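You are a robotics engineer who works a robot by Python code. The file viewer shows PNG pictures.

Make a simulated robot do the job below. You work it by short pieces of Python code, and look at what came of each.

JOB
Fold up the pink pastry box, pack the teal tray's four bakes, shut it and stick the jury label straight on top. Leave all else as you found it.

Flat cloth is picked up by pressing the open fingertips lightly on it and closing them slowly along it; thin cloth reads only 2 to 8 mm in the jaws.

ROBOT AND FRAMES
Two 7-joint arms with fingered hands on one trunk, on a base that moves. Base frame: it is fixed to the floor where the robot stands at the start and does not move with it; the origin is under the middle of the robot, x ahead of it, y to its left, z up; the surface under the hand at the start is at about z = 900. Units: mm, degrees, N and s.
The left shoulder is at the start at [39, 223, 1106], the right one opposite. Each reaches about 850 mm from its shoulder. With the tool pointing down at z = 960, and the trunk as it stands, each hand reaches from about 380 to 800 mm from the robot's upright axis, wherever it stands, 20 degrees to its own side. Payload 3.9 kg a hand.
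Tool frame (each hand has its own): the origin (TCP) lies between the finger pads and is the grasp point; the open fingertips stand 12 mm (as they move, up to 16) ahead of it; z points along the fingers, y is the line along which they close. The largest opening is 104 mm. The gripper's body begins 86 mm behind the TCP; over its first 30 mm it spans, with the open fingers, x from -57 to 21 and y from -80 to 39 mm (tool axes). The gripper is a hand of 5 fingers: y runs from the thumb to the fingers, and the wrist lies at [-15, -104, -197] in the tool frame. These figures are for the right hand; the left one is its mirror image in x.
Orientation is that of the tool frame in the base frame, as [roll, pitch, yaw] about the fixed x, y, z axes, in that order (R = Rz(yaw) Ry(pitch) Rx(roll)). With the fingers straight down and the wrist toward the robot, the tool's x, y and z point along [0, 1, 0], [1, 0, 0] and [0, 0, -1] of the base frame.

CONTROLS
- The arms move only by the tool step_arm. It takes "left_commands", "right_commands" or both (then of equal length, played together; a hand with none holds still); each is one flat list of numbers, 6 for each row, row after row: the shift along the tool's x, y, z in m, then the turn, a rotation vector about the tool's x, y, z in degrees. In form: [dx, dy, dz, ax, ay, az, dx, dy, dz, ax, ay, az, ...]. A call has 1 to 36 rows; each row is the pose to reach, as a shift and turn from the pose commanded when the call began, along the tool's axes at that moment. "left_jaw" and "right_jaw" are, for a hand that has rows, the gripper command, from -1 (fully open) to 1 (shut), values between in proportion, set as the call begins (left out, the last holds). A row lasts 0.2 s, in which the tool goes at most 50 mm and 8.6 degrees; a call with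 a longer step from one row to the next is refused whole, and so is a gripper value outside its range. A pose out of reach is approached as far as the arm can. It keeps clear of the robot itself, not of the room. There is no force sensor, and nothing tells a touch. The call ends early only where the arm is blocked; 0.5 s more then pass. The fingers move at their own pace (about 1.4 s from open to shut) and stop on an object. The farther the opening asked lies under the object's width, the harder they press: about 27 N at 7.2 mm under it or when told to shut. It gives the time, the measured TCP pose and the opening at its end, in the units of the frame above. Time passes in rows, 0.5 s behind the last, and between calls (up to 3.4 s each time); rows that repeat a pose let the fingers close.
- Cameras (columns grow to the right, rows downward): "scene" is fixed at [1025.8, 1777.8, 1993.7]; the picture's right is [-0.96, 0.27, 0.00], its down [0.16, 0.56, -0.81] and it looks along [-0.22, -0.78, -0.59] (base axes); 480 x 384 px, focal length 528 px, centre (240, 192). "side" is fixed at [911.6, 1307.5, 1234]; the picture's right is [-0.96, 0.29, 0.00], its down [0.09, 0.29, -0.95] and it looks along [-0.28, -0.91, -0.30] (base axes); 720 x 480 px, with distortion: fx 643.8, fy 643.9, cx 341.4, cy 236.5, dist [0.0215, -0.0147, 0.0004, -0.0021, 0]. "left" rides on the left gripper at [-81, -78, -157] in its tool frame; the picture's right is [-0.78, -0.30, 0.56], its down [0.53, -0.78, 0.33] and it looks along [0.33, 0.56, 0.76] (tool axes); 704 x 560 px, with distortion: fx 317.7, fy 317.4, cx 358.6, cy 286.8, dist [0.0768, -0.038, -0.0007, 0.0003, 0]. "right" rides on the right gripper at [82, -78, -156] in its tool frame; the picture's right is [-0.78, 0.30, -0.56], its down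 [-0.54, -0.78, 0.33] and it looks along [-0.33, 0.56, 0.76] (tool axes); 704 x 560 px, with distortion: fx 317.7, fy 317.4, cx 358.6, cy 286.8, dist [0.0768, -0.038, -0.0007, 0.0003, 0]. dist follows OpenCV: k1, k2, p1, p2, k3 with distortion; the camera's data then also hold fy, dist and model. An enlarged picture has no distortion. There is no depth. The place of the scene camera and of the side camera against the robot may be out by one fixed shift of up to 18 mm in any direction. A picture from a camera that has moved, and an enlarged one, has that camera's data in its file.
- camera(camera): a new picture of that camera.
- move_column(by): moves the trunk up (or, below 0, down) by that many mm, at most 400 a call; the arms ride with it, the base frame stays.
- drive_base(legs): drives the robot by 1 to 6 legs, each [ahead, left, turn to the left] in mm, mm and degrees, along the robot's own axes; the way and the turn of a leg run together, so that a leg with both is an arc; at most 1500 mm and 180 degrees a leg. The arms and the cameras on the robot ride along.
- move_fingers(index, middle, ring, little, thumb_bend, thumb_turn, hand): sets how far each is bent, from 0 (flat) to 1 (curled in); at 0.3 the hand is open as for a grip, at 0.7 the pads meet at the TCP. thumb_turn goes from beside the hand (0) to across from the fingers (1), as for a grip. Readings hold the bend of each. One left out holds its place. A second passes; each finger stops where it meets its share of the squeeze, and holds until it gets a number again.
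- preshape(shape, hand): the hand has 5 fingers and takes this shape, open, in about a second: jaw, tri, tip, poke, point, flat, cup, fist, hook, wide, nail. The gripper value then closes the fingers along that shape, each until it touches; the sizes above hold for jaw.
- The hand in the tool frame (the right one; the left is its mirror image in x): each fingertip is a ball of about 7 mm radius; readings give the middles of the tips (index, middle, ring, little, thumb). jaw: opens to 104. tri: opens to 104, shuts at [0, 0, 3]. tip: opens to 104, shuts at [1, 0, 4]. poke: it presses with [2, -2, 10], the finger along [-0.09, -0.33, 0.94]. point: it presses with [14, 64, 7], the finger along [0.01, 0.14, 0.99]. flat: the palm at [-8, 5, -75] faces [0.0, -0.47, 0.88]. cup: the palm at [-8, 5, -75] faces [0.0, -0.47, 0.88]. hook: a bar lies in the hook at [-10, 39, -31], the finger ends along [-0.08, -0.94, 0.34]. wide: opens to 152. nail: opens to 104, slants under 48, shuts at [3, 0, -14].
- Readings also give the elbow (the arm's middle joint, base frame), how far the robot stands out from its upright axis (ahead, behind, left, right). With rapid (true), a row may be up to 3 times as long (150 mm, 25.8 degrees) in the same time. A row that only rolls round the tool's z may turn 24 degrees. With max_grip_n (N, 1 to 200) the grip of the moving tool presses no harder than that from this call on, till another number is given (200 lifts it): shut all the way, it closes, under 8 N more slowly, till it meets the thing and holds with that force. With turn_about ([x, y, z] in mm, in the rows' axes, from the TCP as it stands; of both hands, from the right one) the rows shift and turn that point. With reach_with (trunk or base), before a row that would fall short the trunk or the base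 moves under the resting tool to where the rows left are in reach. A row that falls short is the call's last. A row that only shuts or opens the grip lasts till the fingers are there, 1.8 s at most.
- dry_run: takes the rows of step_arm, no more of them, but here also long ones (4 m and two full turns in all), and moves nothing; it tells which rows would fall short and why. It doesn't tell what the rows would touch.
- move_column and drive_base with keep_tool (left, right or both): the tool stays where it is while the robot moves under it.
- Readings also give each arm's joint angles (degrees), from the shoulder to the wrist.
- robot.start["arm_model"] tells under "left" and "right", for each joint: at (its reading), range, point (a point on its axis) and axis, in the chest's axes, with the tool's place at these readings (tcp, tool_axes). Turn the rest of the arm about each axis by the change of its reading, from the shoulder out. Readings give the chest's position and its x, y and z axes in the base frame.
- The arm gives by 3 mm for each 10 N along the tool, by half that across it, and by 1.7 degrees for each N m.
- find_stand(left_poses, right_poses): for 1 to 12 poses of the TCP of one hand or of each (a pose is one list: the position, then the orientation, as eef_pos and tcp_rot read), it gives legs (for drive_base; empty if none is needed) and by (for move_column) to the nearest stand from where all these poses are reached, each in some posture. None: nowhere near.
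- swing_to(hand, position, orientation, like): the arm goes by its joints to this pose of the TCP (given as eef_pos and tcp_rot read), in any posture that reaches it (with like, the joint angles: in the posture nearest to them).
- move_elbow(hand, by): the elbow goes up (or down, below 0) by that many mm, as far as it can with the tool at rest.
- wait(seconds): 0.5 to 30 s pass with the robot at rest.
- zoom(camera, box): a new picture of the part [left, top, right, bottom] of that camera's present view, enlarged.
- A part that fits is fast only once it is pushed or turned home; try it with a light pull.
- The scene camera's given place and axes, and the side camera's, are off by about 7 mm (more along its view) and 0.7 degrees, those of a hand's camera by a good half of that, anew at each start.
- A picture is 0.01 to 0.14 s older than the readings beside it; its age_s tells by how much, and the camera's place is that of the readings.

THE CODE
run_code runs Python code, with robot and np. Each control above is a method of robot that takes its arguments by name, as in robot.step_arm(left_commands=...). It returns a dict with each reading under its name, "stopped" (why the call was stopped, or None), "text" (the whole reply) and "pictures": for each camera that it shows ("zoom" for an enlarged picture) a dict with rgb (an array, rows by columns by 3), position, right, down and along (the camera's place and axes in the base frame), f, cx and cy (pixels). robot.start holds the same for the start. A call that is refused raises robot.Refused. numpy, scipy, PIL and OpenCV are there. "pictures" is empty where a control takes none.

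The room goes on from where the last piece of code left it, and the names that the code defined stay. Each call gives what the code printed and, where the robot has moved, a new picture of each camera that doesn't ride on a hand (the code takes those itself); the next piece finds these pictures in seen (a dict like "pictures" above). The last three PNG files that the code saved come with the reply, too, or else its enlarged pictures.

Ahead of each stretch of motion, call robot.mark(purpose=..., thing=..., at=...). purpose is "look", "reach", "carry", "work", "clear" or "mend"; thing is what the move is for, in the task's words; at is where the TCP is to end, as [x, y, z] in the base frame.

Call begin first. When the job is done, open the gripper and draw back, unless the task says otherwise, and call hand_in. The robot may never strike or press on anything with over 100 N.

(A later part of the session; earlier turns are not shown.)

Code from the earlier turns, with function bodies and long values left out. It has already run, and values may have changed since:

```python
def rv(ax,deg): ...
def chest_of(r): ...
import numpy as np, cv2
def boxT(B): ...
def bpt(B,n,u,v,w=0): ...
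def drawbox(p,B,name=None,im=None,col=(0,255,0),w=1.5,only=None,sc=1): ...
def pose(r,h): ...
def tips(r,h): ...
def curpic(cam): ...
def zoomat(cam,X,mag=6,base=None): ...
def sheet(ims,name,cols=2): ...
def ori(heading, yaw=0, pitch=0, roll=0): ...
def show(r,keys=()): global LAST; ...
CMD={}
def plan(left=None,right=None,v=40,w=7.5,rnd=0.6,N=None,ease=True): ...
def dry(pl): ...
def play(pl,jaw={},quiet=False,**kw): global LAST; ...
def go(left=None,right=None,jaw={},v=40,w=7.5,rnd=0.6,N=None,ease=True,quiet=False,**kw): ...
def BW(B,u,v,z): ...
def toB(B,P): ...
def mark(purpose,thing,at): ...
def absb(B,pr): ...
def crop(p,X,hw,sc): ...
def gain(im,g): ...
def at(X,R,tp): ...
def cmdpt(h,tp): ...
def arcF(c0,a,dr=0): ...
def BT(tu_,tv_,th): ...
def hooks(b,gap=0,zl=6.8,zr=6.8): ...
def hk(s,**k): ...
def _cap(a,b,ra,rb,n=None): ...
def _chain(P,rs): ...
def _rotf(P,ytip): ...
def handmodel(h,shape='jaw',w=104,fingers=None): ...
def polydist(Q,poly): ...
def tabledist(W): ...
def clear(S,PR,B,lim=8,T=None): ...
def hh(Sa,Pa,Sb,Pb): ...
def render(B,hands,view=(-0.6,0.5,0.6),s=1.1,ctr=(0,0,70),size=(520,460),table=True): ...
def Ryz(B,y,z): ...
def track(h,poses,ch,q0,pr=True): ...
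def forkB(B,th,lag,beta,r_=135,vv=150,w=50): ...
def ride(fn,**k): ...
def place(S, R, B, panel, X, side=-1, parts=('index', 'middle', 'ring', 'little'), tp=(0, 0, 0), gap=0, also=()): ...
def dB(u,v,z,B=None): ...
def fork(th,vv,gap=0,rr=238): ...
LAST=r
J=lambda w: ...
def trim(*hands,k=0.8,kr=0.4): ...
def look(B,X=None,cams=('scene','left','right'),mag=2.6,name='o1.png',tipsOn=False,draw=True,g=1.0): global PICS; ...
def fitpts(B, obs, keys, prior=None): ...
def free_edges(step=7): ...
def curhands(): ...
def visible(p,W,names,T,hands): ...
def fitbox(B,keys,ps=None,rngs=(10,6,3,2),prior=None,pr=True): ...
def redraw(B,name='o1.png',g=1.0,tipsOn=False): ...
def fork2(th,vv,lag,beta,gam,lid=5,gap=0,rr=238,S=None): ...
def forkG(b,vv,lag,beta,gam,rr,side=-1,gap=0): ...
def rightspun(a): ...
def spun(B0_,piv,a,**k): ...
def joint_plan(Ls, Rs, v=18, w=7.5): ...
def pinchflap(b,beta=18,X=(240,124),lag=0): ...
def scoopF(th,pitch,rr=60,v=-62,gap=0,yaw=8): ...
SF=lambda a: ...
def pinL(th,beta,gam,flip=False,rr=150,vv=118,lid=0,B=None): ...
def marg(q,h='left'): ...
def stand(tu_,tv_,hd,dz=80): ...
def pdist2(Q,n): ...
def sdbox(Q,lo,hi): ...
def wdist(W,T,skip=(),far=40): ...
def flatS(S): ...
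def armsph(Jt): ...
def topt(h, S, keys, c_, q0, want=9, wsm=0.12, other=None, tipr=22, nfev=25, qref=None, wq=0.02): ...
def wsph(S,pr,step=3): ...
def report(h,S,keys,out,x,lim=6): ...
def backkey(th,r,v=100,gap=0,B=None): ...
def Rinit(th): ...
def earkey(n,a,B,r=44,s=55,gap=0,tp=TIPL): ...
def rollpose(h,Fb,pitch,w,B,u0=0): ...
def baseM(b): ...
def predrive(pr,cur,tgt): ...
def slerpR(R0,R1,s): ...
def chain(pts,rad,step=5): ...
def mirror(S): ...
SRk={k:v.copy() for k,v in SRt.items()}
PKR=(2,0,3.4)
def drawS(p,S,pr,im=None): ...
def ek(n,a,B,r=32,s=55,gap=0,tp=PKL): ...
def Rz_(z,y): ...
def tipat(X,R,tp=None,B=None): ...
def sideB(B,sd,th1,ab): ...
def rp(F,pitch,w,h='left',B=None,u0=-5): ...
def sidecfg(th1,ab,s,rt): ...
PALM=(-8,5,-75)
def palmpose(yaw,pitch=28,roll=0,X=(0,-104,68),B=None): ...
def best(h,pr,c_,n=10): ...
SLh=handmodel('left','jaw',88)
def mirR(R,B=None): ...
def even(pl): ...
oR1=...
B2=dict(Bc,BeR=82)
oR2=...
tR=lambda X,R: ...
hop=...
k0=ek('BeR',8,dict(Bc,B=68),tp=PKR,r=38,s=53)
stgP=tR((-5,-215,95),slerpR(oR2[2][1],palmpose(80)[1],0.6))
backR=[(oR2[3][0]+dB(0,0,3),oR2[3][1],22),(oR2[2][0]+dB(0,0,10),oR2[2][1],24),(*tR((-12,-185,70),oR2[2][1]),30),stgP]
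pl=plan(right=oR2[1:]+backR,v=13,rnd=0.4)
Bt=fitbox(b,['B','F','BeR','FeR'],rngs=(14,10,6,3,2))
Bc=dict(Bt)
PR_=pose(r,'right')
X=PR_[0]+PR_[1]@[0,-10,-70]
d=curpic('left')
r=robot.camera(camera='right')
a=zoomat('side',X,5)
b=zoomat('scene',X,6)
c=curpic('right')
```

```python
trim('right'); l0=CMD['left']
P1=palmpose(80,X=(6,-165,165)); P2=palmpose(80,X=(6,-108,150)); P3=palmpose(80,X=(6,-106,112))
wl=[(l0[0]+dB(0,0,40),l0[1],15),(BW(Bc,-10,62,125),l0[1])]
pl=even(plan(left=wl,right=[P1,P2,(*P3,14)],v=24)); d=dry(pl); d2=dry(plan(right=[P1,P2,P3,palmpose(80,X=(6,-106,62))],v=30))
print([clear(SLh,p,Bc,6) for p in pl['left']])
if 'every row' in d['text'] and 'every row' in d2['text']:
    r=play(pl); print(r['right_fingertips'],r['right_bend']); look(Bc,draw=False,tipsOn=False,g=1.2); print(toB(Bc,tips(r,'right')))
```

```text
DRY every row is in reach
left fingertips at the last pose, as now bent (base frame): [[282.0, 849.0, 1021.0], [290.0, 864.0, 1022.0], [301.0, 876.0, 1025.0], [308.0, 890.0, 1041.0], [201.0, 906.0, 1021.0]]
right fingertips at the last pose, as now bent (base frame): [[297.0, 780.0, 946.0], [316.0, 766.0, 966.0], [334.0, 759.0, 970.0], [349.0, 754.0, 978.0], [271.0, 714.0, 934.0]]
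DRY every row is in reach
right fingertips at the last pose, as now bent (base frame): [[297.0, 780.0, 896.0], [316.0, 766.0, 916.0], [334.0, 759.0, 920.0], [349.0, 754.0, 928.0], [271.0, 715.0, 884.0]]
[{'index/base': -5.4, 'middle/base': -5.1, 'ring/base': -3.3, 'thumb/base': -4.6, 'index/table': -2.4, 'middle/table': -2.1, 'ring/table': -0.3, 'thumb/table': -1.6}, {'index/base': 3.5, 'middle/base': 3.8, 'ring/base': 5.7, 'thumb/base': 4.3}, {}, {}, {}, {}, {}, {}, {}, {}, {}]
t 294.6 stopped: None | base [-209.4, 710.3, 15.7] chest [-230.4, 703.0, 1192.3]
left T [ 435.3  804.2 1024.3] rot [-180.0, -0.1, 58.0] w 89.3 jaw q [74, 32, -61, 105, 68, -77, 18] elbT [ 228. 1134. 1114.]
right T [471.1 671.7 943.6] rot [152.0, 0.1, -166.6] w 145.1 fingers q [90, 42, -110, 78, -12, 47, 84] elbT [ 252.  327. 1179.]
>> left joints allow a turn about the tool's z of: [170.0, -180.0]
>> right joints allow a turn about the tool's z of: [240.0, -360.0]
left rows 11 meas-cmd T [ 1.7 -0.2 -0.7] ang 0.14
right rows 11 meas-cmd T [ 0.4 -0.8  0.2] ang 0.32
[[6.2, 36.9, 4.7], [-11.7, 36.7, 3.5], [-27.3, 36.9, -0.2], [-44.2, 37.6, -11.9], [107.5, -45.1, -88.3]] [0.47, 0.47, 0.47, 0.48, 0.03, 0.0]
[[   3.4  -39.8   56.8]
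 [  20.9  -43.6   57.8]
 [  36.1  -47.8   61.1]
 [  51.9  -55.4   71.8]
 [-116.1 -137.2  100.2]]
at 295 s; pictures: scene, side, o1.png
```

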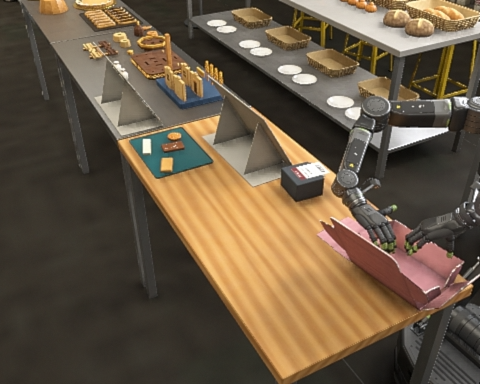

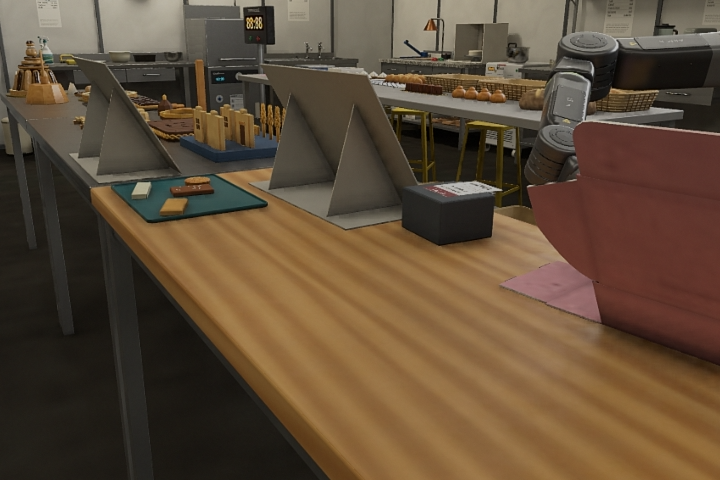

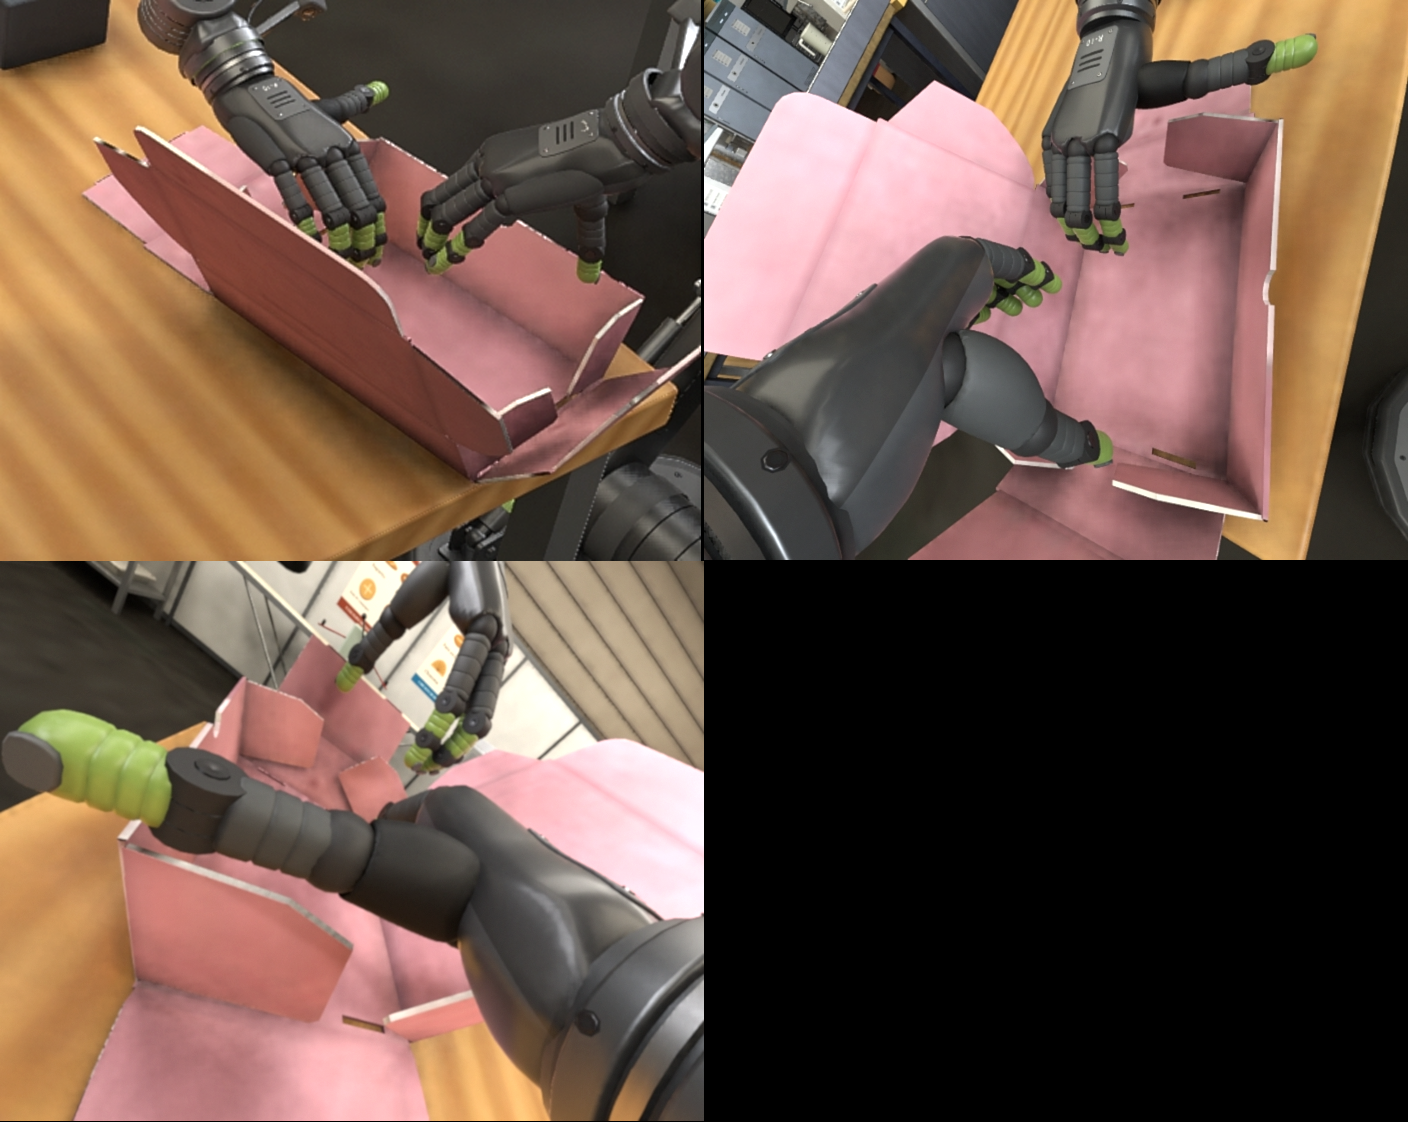

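```python
Bt=fitbox(Bc,['x','y','th','B','F','FeL','BeL','FeR','BeR','OL'],rngs=(6,3,2)); redraw(Bt); Bc=dict(Bt,F=67)
def earpinch(F,yaw=-84,pitch=-4,up=0,r_=50,s_=46):
    b=dict(Bc,F=F); R=rv(dB(0,1,0),(F-78)*0.8)@ori(Bc['th'],yaw,pitch); return at(bpt(b,'FeL',-79.4-r_,120+s_)+[0,0,up],R,(0,0,3.5))
S30=handmodel('left','jaw',34); S0=handmodel('left','jaw',3)
e0=earpinch(67); e1=earpinch(79); e2=earpinch(92)
print(clear(S30,earpinch(67,up=35),Bc,12),clear(S30,e0,Bc,12),clear(S0,e2,dict(Bc,F=91,B=90),12),sep='\n')
trim('left'); wl=[earpinch(67,up=52),(*e0,14)]
pl=plan(left=wl,v=24); d=dry(plan(left=wl+[e1,e2],v=24)); print([clear(SLh if i<3 else S30,p,Bc,3) for i,p in enumerate(pl['left'])])
track('left',[wl[0],e0,e2],chest_of(LAST),np.array(LAST['left_joint angles']));
```

```text
{'x': 274.7, 'y': 827.7, 'th': 23.0, 'B': 61.4, 'F': 67.5, 'FeL': 84.1, 'BeL': 76.0, 'FeR': 78.5, 'BeR': 76.1, 'OL': 47.9} T [453.9 744.7] med 0.63 {'F': 52, 'B': 2, 'lid': 6, 'tuck': 74, 'FeL': 61, 'BeL': 41, 'OL': 27, 'lfL': 34, 'FeR': 50, 'BeR': 6, 'OR': 16, 'IR': 31, 'lfR': 48, 'base': 30, 'IL': 40}
{}
{}
{'index/FeL': -0.0, 'middle/FeL': 0.2, 'ring/FeL': -0.2, 'little/FeL': 10.4, 'thumb/FeL': -0.7, 'little/BeL': 6.2}
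DRY every row is in reach
left fingertips at the last pose, as now bent (base frame): [[216.0, 881.0, 947.0], [230.0, 889.0, 944.0], [245.0, 897.0, 944.0], [261.0, 906.0, 957.0], [173.0, 975.0, 956.0]]
[{}, {}, {}, {}, {}, {}, {}, {}, {}, {}]
[71, 44, -59, 115, 82, -76, -14] err 0.0 margin 29 elb [ 188. 1185. 1116.] wr [ 335.  943. 1223.]
[65, 45, -61, 115, 77, -71, -16] err 0.0 margin 29 elb [ 175. 1188. 1093.] wr [ 335.  943. 1171.]
[68, 37, -61, 91, 95, -80, -26] err 0.0 margin 35 elb [ 206. 1154. 1090.] wr [ 430.  960. 1152.]
at 295 s; pictures: scene, side, o1.png
```

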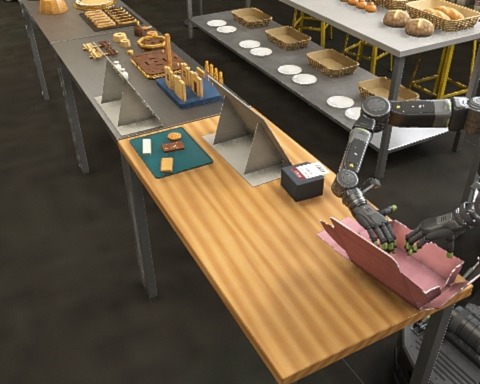

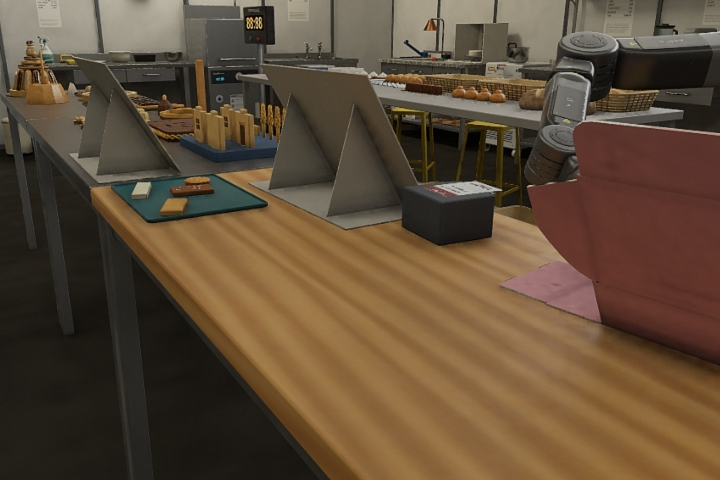

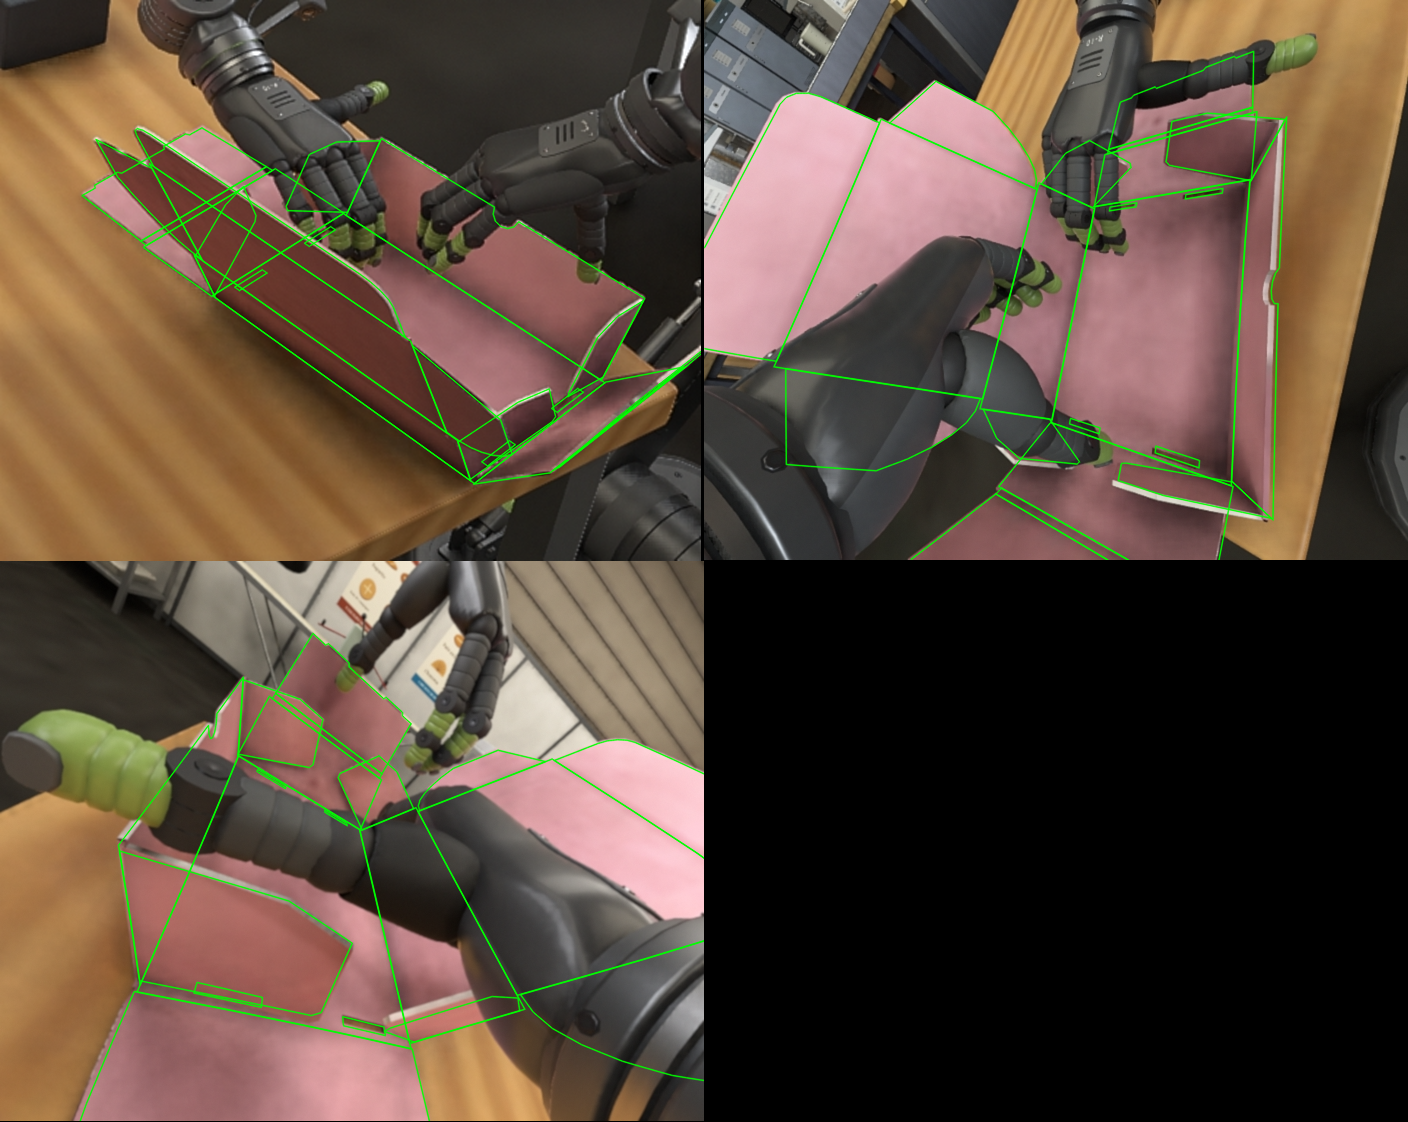

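```python
trim('right'); mark('reach','front left ear of the box',e0[0])
pl=even(plan(left=wl,right=[palmpose(84,X=(14,-116,100))],v=24)); r=play(pl,jaw={'left':J(34)},quiet=True)
mark('work','front wall of the box',e2[0])
pl=plan(left=[e1,e2],v=7,w=5); pl['left']=[CMD['left']]+pl['left']; r=play(pl,jaw={'left':1},max_grip_n=15)
b=dict(Bc,F=89); look(b); Bt=fitbox(b,['x','y','th','F','FeR','FeL'],rngs=(10,6,3,2)); redraw(Bt)
```

```text
left rows 10 meas-cmd T [-1.4 -0.9  1. ] ang 0.31
right rows 10 meas-cmd T [-1.3  0.4 -0.3] ang 0.28
t 300.5 stopped: None | base [-209.5, 710.3, 15.7] chest [-230.2, 701.7, 1191.9]
left T [401.5 862.6 956.9] rot [-175.0, 11.5, 29.0] w 0.0 jaw q [68, 36, -61, 91, 95, -80, -25] elbT [ 207. 1153. 1092.]
right T [476.3 663.3 931.2] rot [152.1, 0.2, -163.2] w 145.2 fingers q [88, 39, -109, 71, -12, 54, 81] elbT [ 259.  337. 1164.]
>> left joints allow a turn about the tool's z of: [130.0, -210.0]
left rows 7 meas-cmd T [-0.   0.7  3.6] ang 0.41
{'x': 279.7, 'y': 824.7, 'th': 23.7, 'F': 91.0, 'FeR': 79.4, 'FeL': 76.1} T [458.  740.6] med 0.46 {'F': 25, 'B': 2, 'lid': 5, 'tuck': 48, 'FeL': 27, 'BeL': 41, 'lfL': 41, 'FeR': 25, 'BeR': 9, 'OR': 28, 'IR': 33, 'lfR': 39, 'base': 20, 'OL': 17}
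at 300 s; pictures: scene, side, o1.png
```

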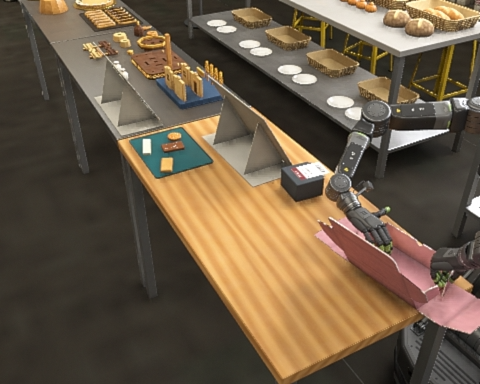

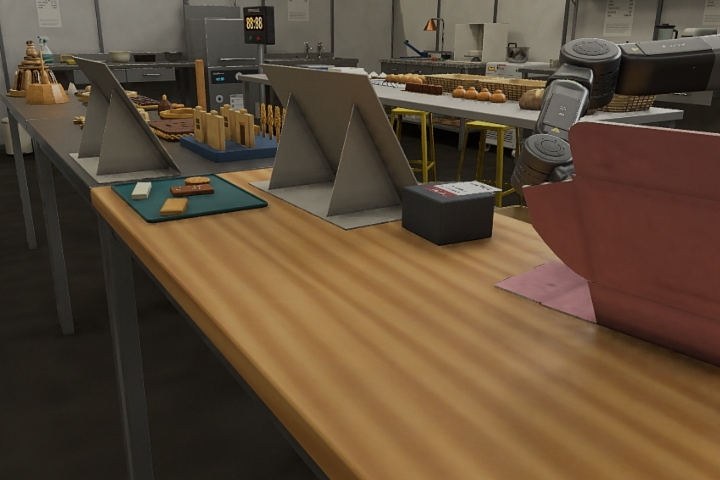

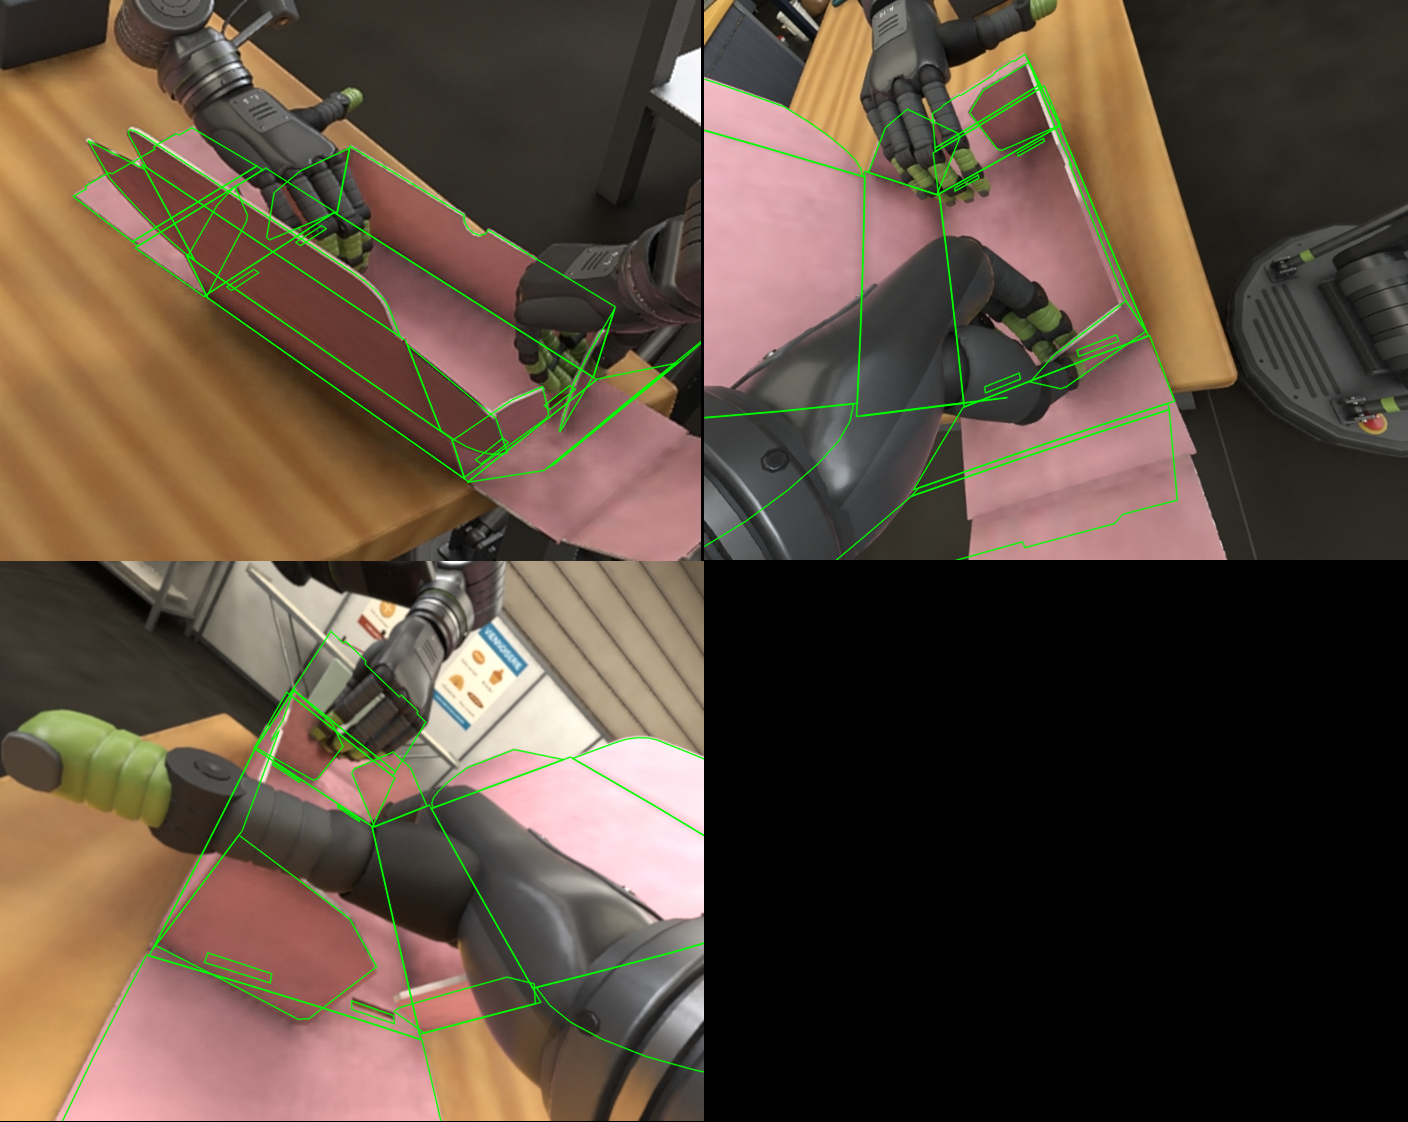

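```python
Bc=dict(Bt,OL=3); p0,R0=CMD['left']
def movewith(pr,B0,B1,n):
    (Ra,ta),(Rb,tb)=boxT(B0)[n],boxT(B1)[n]; D=Rb@Ra.T; return tb+D@(pr[0]-ta),D@pr[1]
cur_=(p0+[0,0,3],R0); b0=dict(Bc,F=91,FeL=78)
wl=[movewith(cur_,b0,dict(b0,F=f,FeL=a),'FeL') for f,a in ((80,80),(79,96),(89,96))]
pl=plan(left=wl,v=7,w=5,rnd=0.3); d=dry(pl)
mark('mend','front left ear of the box',wl[-1][0]); r=play(pl)
b=dict(Bc,F=88,FeL=95,OL=40); look(b); Bt=fitbox(b,['x','y','th','F','FeR','FeL','OL'],rngs=(14,10,6,3,2)); redraw(Bt)
```

```text
DRY every row is in reach
left fingertips at the last pose, as now bent (base frame): [[198.0, 911.0, 955.0], [213.0, 915.0, 954.0], [229.0, 921.0, 954.0], [245.0, 921.0, 964.0], [199.0, 924.0, 957.0]]
t 302.6 stopped: None | base [-209.4, 710.3, 15.7] chest [-230.1, 701.2, 1191.3]
left T [403.8 847.  958.7] rot [-174.9, 9.4, 10.9] w 0.0 jaw q [70, 30, -62, 84, 99, -88, -42] elbT [ 229. 1123. 1093.]
right T [476.9 663.4 930.8] rot [152.1, 0.2, -163.2] w 145.2 fingers q [88, 39, -109, 71, -12, 54, 81] elbT [ 259.  337. 1164.]
>> left joints allow a turn about the tool's z of: [120.0, -220.0]
left rows 9 meas-cmd T [ 0.7 -0.5  0.8] ang 0.35
{'x': 280.9, 'y': 825.2, 'th': 23.7, 'F': 87.0, 'FeR': 78.2, 'FeL': 91.7, 'OL': 18.5} T [459.3 740.9] med 0.7 {'F': 18, 'lid': 4, 'tuck': 48, 'FeL': 37, 'BeL': 34, 'OL': 30, 'IL': 22, 'lfL': 41, 'FeR': 36, 'BeR': 7, 'OR': 15, 'IR': 32, 'lfR': 31, 'base': 27, 'B': 1}
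at 303 s; pictures: scene, side, o1.png
```

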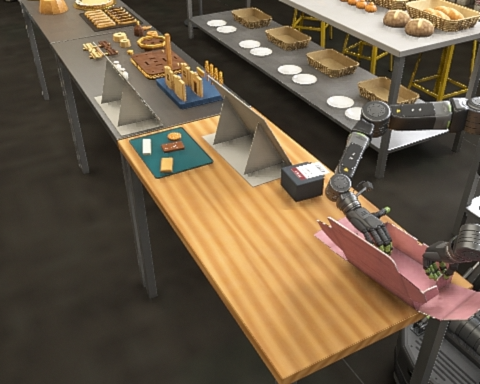

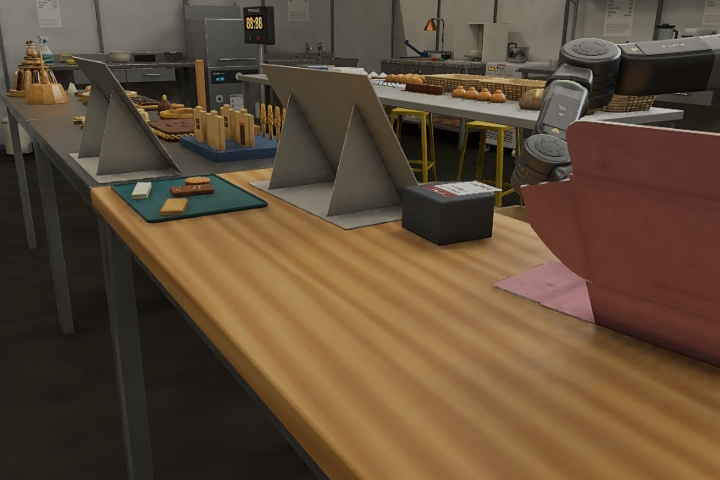

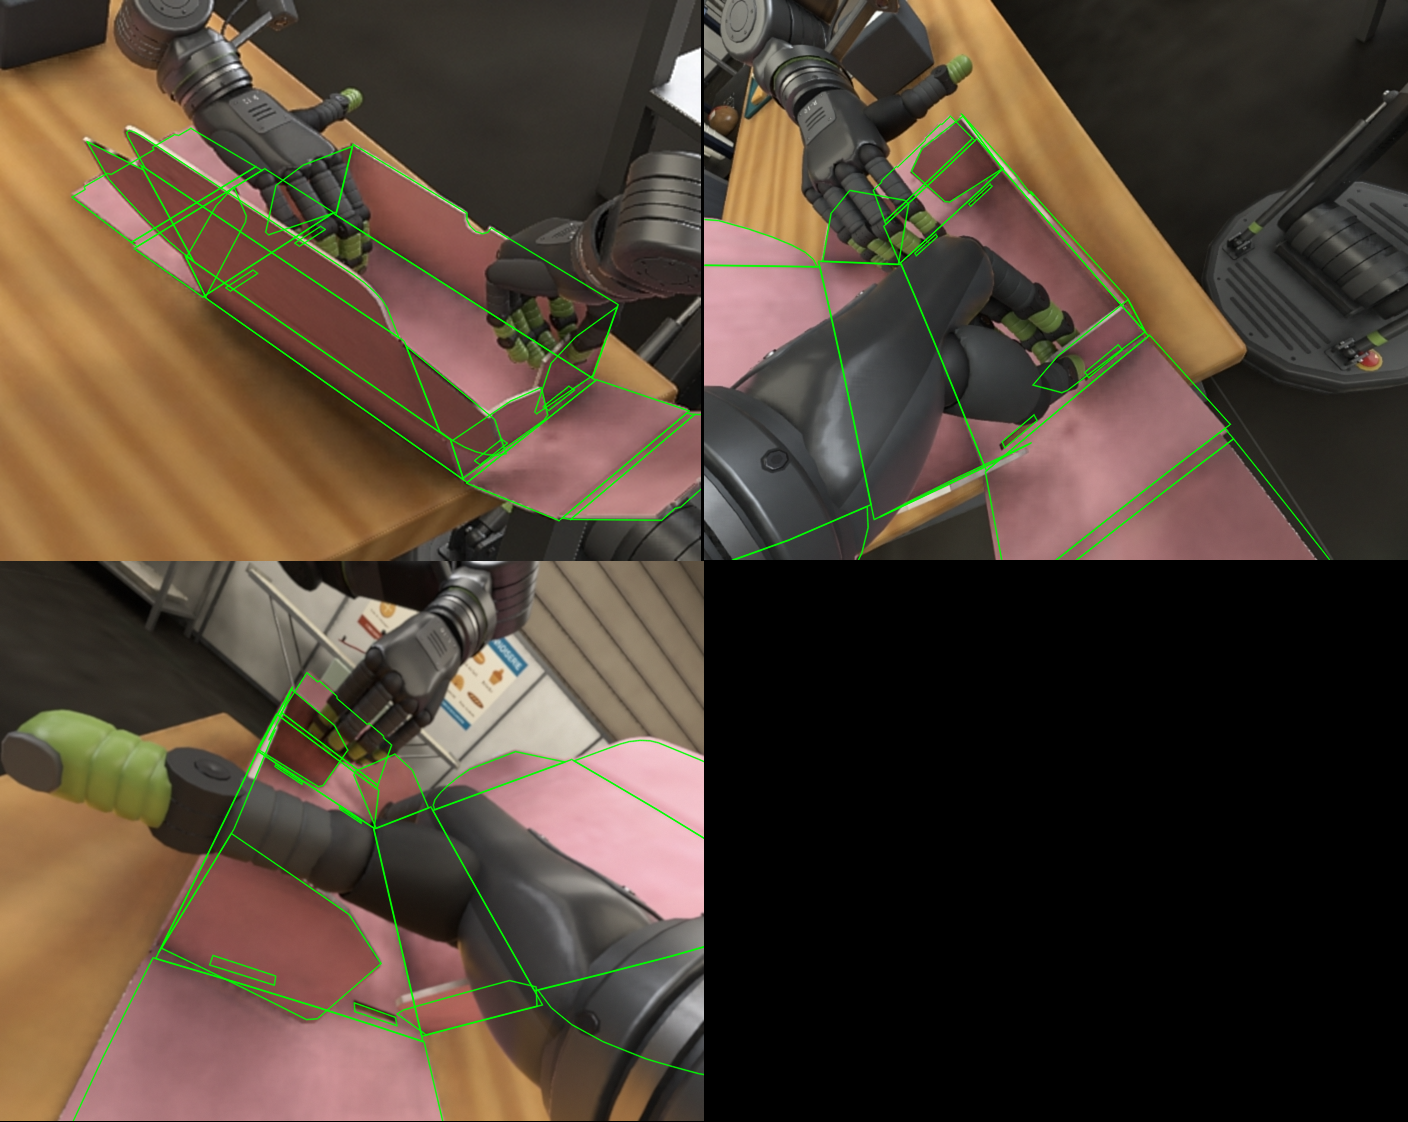

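```python
Bc=dict(Bt); trim('right')
FT=(-3,36.8,4.1)
def palm2(pitch,u0,vt,zt,yaw=89,roll=0):
    R=ori(Bc['th'],yaw,pitch,roll); return at(BW(Bc,u0-5,vt,zt),R,FT)
wr=[palm2(22,16,-62,26),palm2(21,10,-60,18),palm2(19,-6,-58,12),palm2(19,-7,-58,5)]
for p in wr: print(toB(Bc,p[0]+p[1]@np.array(PALM)).round(1))
print(toB(Bc,CMD['right'][0]+CMD['right'][1]@np.array(PALM)))
pl=plan(right=wr,v=6,w=4,rnd=0.3); d=dry(pl); d2=dry(plan(right=wr+[palm2(30,-7,-58,5)],v=20))
if 'every row' in d['text'] and 'every row' in d2['text']:
    mark('work','back wall of the box',wr[-1][0]); r=play(pl); print(toB(Bc,tips(r,'right')))
    b=dict(Bc,B=80); look(b); Bt=fitbox(b,['x','y','th','B','F','BeL','FeR','OL'],rngs=(14,10,6,3,2)); redraw(Bt)
```

```text
[  15.  -121.2   87.4]
[   9.  -118.1   80.5]
[  -7.  -113.9   76.4]
[  -8.  -113.9   69.4]
[   7.3 -110.9   99.5]
DRY every row is in reach
right fingertips at the last pose, as now bent (base frame): [[284.0, 764.0, 906.0], [300.0, 770.0, 907.0], [315.0, 775.0, 910.0], [333.0, 780.0, 922.0], [233.0, 625.0, 967.0]]
DRY every row is in reach
right fingertips at the last pose, as now bent (base frame): [[284.0, 764.0, 906.0], [300.0, 770.0, 907.0], [316.0, 775.0, 909.0], [334.0, 778.0, 921.0], [237.0, 616.0, 945.0]]
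t 305.4 stopped: None | base [-209.4, 710.2, 15.7] chest [-230.6, 702.4, 1191.0]
left T [402.9 845.2 959.3] rot [-174.8, 9.1, 11.0] w 0.0 jaw q [70, 30, -62, 84, 98, -87, -42] elbT [ 229. 1124. 1092.]
right T [460.8 645.2 903.5] rot [160.3, 0.1, -157.3] w 145.0 fingers q [90, 37, -113, 70, -18, 57, 81] elbT [ 261.  345. 1174.]
>> right joints allow a turn about the tool's z of: [70.0, -360.0]
right rows 12 meas-cmd T [-0.5 -0.3  6.6] ang 0.71
[[ -21.8  -57.9   11.5]
 [  -4.7  -58.9   12.3]
 [  11.7  -60.1   16.2]
 [  29.6  -62.1   28.3]
 [-125.  -164.7   71.2]]
{'x': 282.3, 'y': 824.0, 'th': 23.3, 'B': 79.3, 'F': 86.2, 'BeL': 80.4, 'FeR': 78.3, 'OL': 19.5} T [460.4 739.4] med 0.28 {'F': 3, 'tuck': 2, 'FeL': 37, 'BeL': 28, 'OL': 37, 'IL': 32, 'lfL': 5, 'OR': 17, 'IR': 24, 'lfR': 1, 'base': 21, 'B': 2, 'FeR': 18, 'BeR': 1}
at 305 s; pictures: scene, side, o1.png
```

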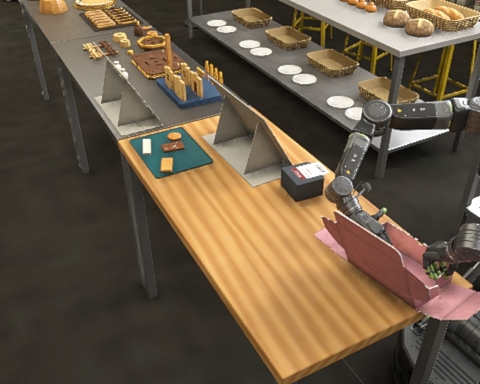

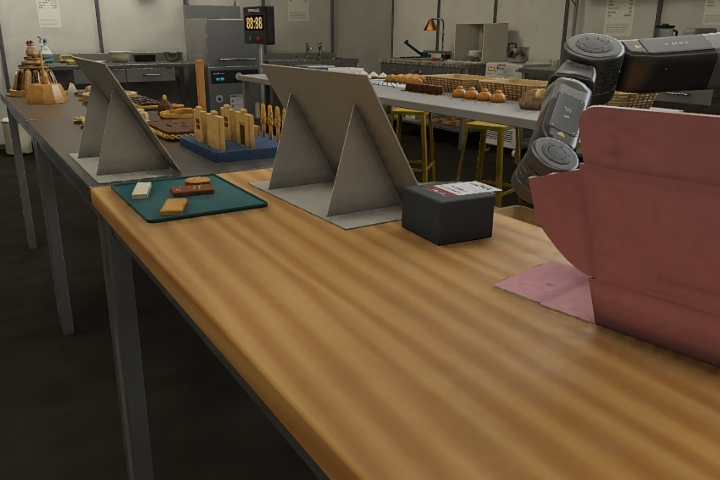

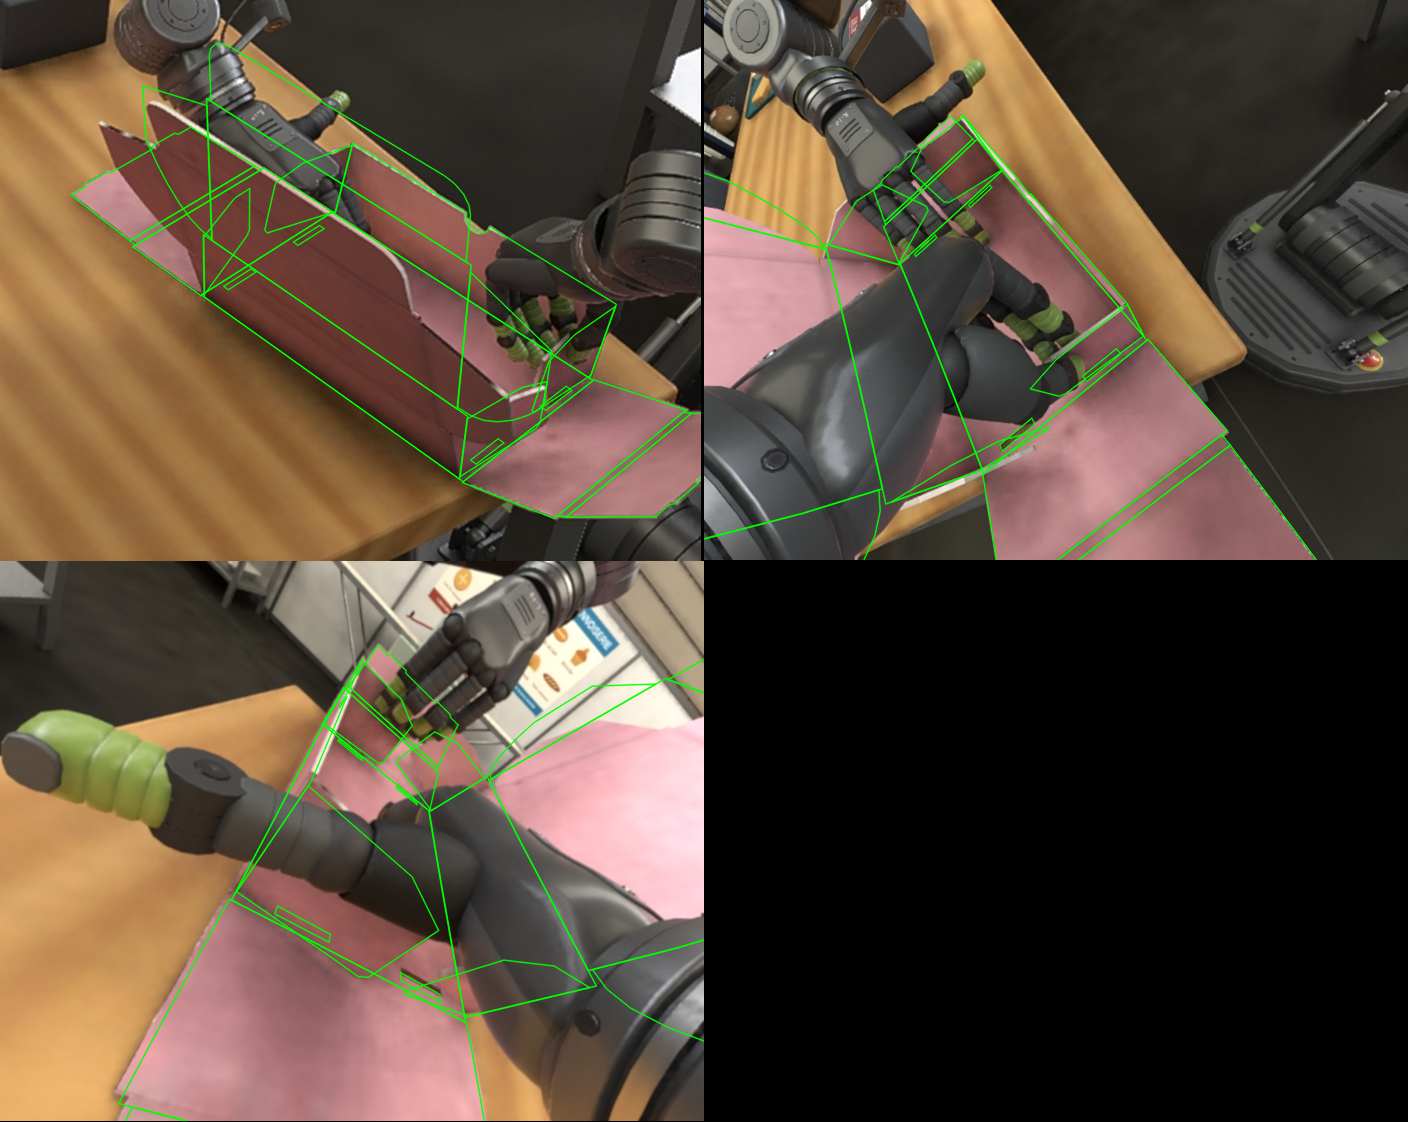

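```python
Bt=fitbox(dict(Bt,B=67,BeL=77,BeR=70),['B','BeL','BeR'],rngs=(10,6,3,2))
X=BW(Bt,40,-130,70); a=zoomat('left',X,4.5); b=zoomat('scene',X,6); c=zoomat('side',X,6); d=zoomat('right',BW(Bt,30,-130,30),2.5)
sheet([drawbox(a,Bt,im=np.ascontiguousarray(gain(a['rgb'],1.3)),only=('BeR',),w=0),cv2.resize(gain(b['rgb'],1.3),(704,560)),cv2.resize(gain(c['rgb'],2),(704,560)),drawbox(d,Bt,im=np.ascontiguousarray(gain(d['rgb'],1.6)),only=('BeR',),w=0)],'o1.png',2)
```

```text
{'B': 67.0, 'BeL': 75.1, 'BeR': 77.6} T [460.4 739.4] med 0.72 {'F': 21, 'lid': 5, 'tuck': 39, 'FeL': 38, 'BeL': 28, 'OL': 37, 'IL': 32, 'lfL': 47, 'FeR': 19, 'OR': 17, 'IR': 24, 'lfR': 32, 'base': 22, 'B': 1, 'BeR': 10}
at 305 s; pictures: o1.png
```

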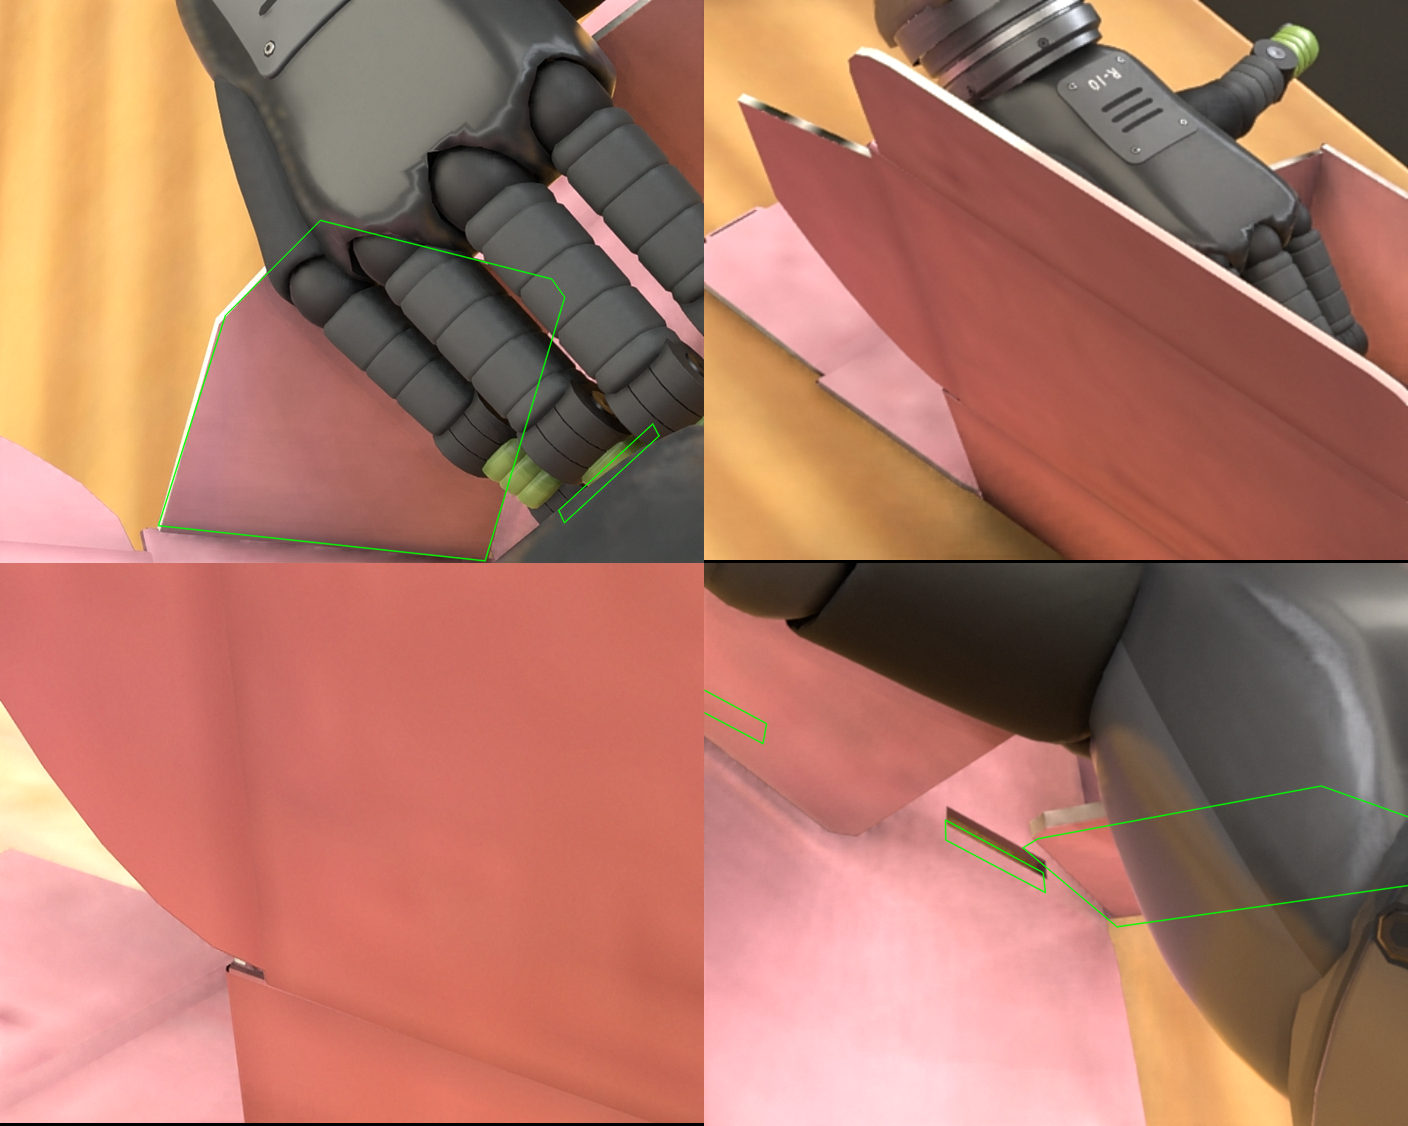

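```python
wr=[palm2(25.5,-5,-56,5,roll=0)]; print(toB(Bc,wr[0][0]+wr[0][1]@np.array(PALM)).round(1))
mark('work','back wall of the box',wr[-1][0]); r=go(right=wr,v=3,w=1.6); print(toB(Bc,tips(r,'right')))
b=dict(Bt,B=78); look(b); Bt=fitbox(b,['B','BeL','BeR'],rngs=(18,12,6,3,2)); redraw(Bt)
```

```text
[  -6.1 -118.8   62.7]
t 307.2 stopped: None | base [-209.4, 710.3, 15.7] chest [-230.8, 702.3, 1191.0]
left T [402.9 845.4 959.2] rot [-174.8, 9.2, 11.0] w 0.0 jaw q [70, 30, -62, 84, 98, -87, -42] elbT [ 229. 1124. 1092.]
right T [462.8 648.3 899.5] rot [153.9, 0.5, -157.3] w 145.6 fingers q [84, 38, -109, 66, -14, 60, 76] elbT [ 259.  343. 1152.]
>> right joints allow a turn about the tool's z of: [260.0, -360.0]
right rows 6 meas-cmd T [ 0.1 -0.7  6.6] ang 0.78
[[ -19.4  -56.3   11.5]
 [  -2.4  -57.7   12. ]
 [  14.   -59.    16.2]
 [  31.9  -62.3   28.1]
 [-123.  -169.1   58. ]]
{'B': 76.3, 'BeL': 79.2, 'BeR': 30.8} T [460.4 739.4] med 0.71 {'F': 9, 'tuck': 8, 'FeL': 40, 'BeL': 30, 'OL': 37, 'IL': 31, 'lfL': 5, 'BeR': 18, 'OR': 11, 'IR': 15, 'lfR': 2, 'base': 21, 'B': 1, 'FeR': 19}
at 307 s; pictures: scene, side, o1.png
```

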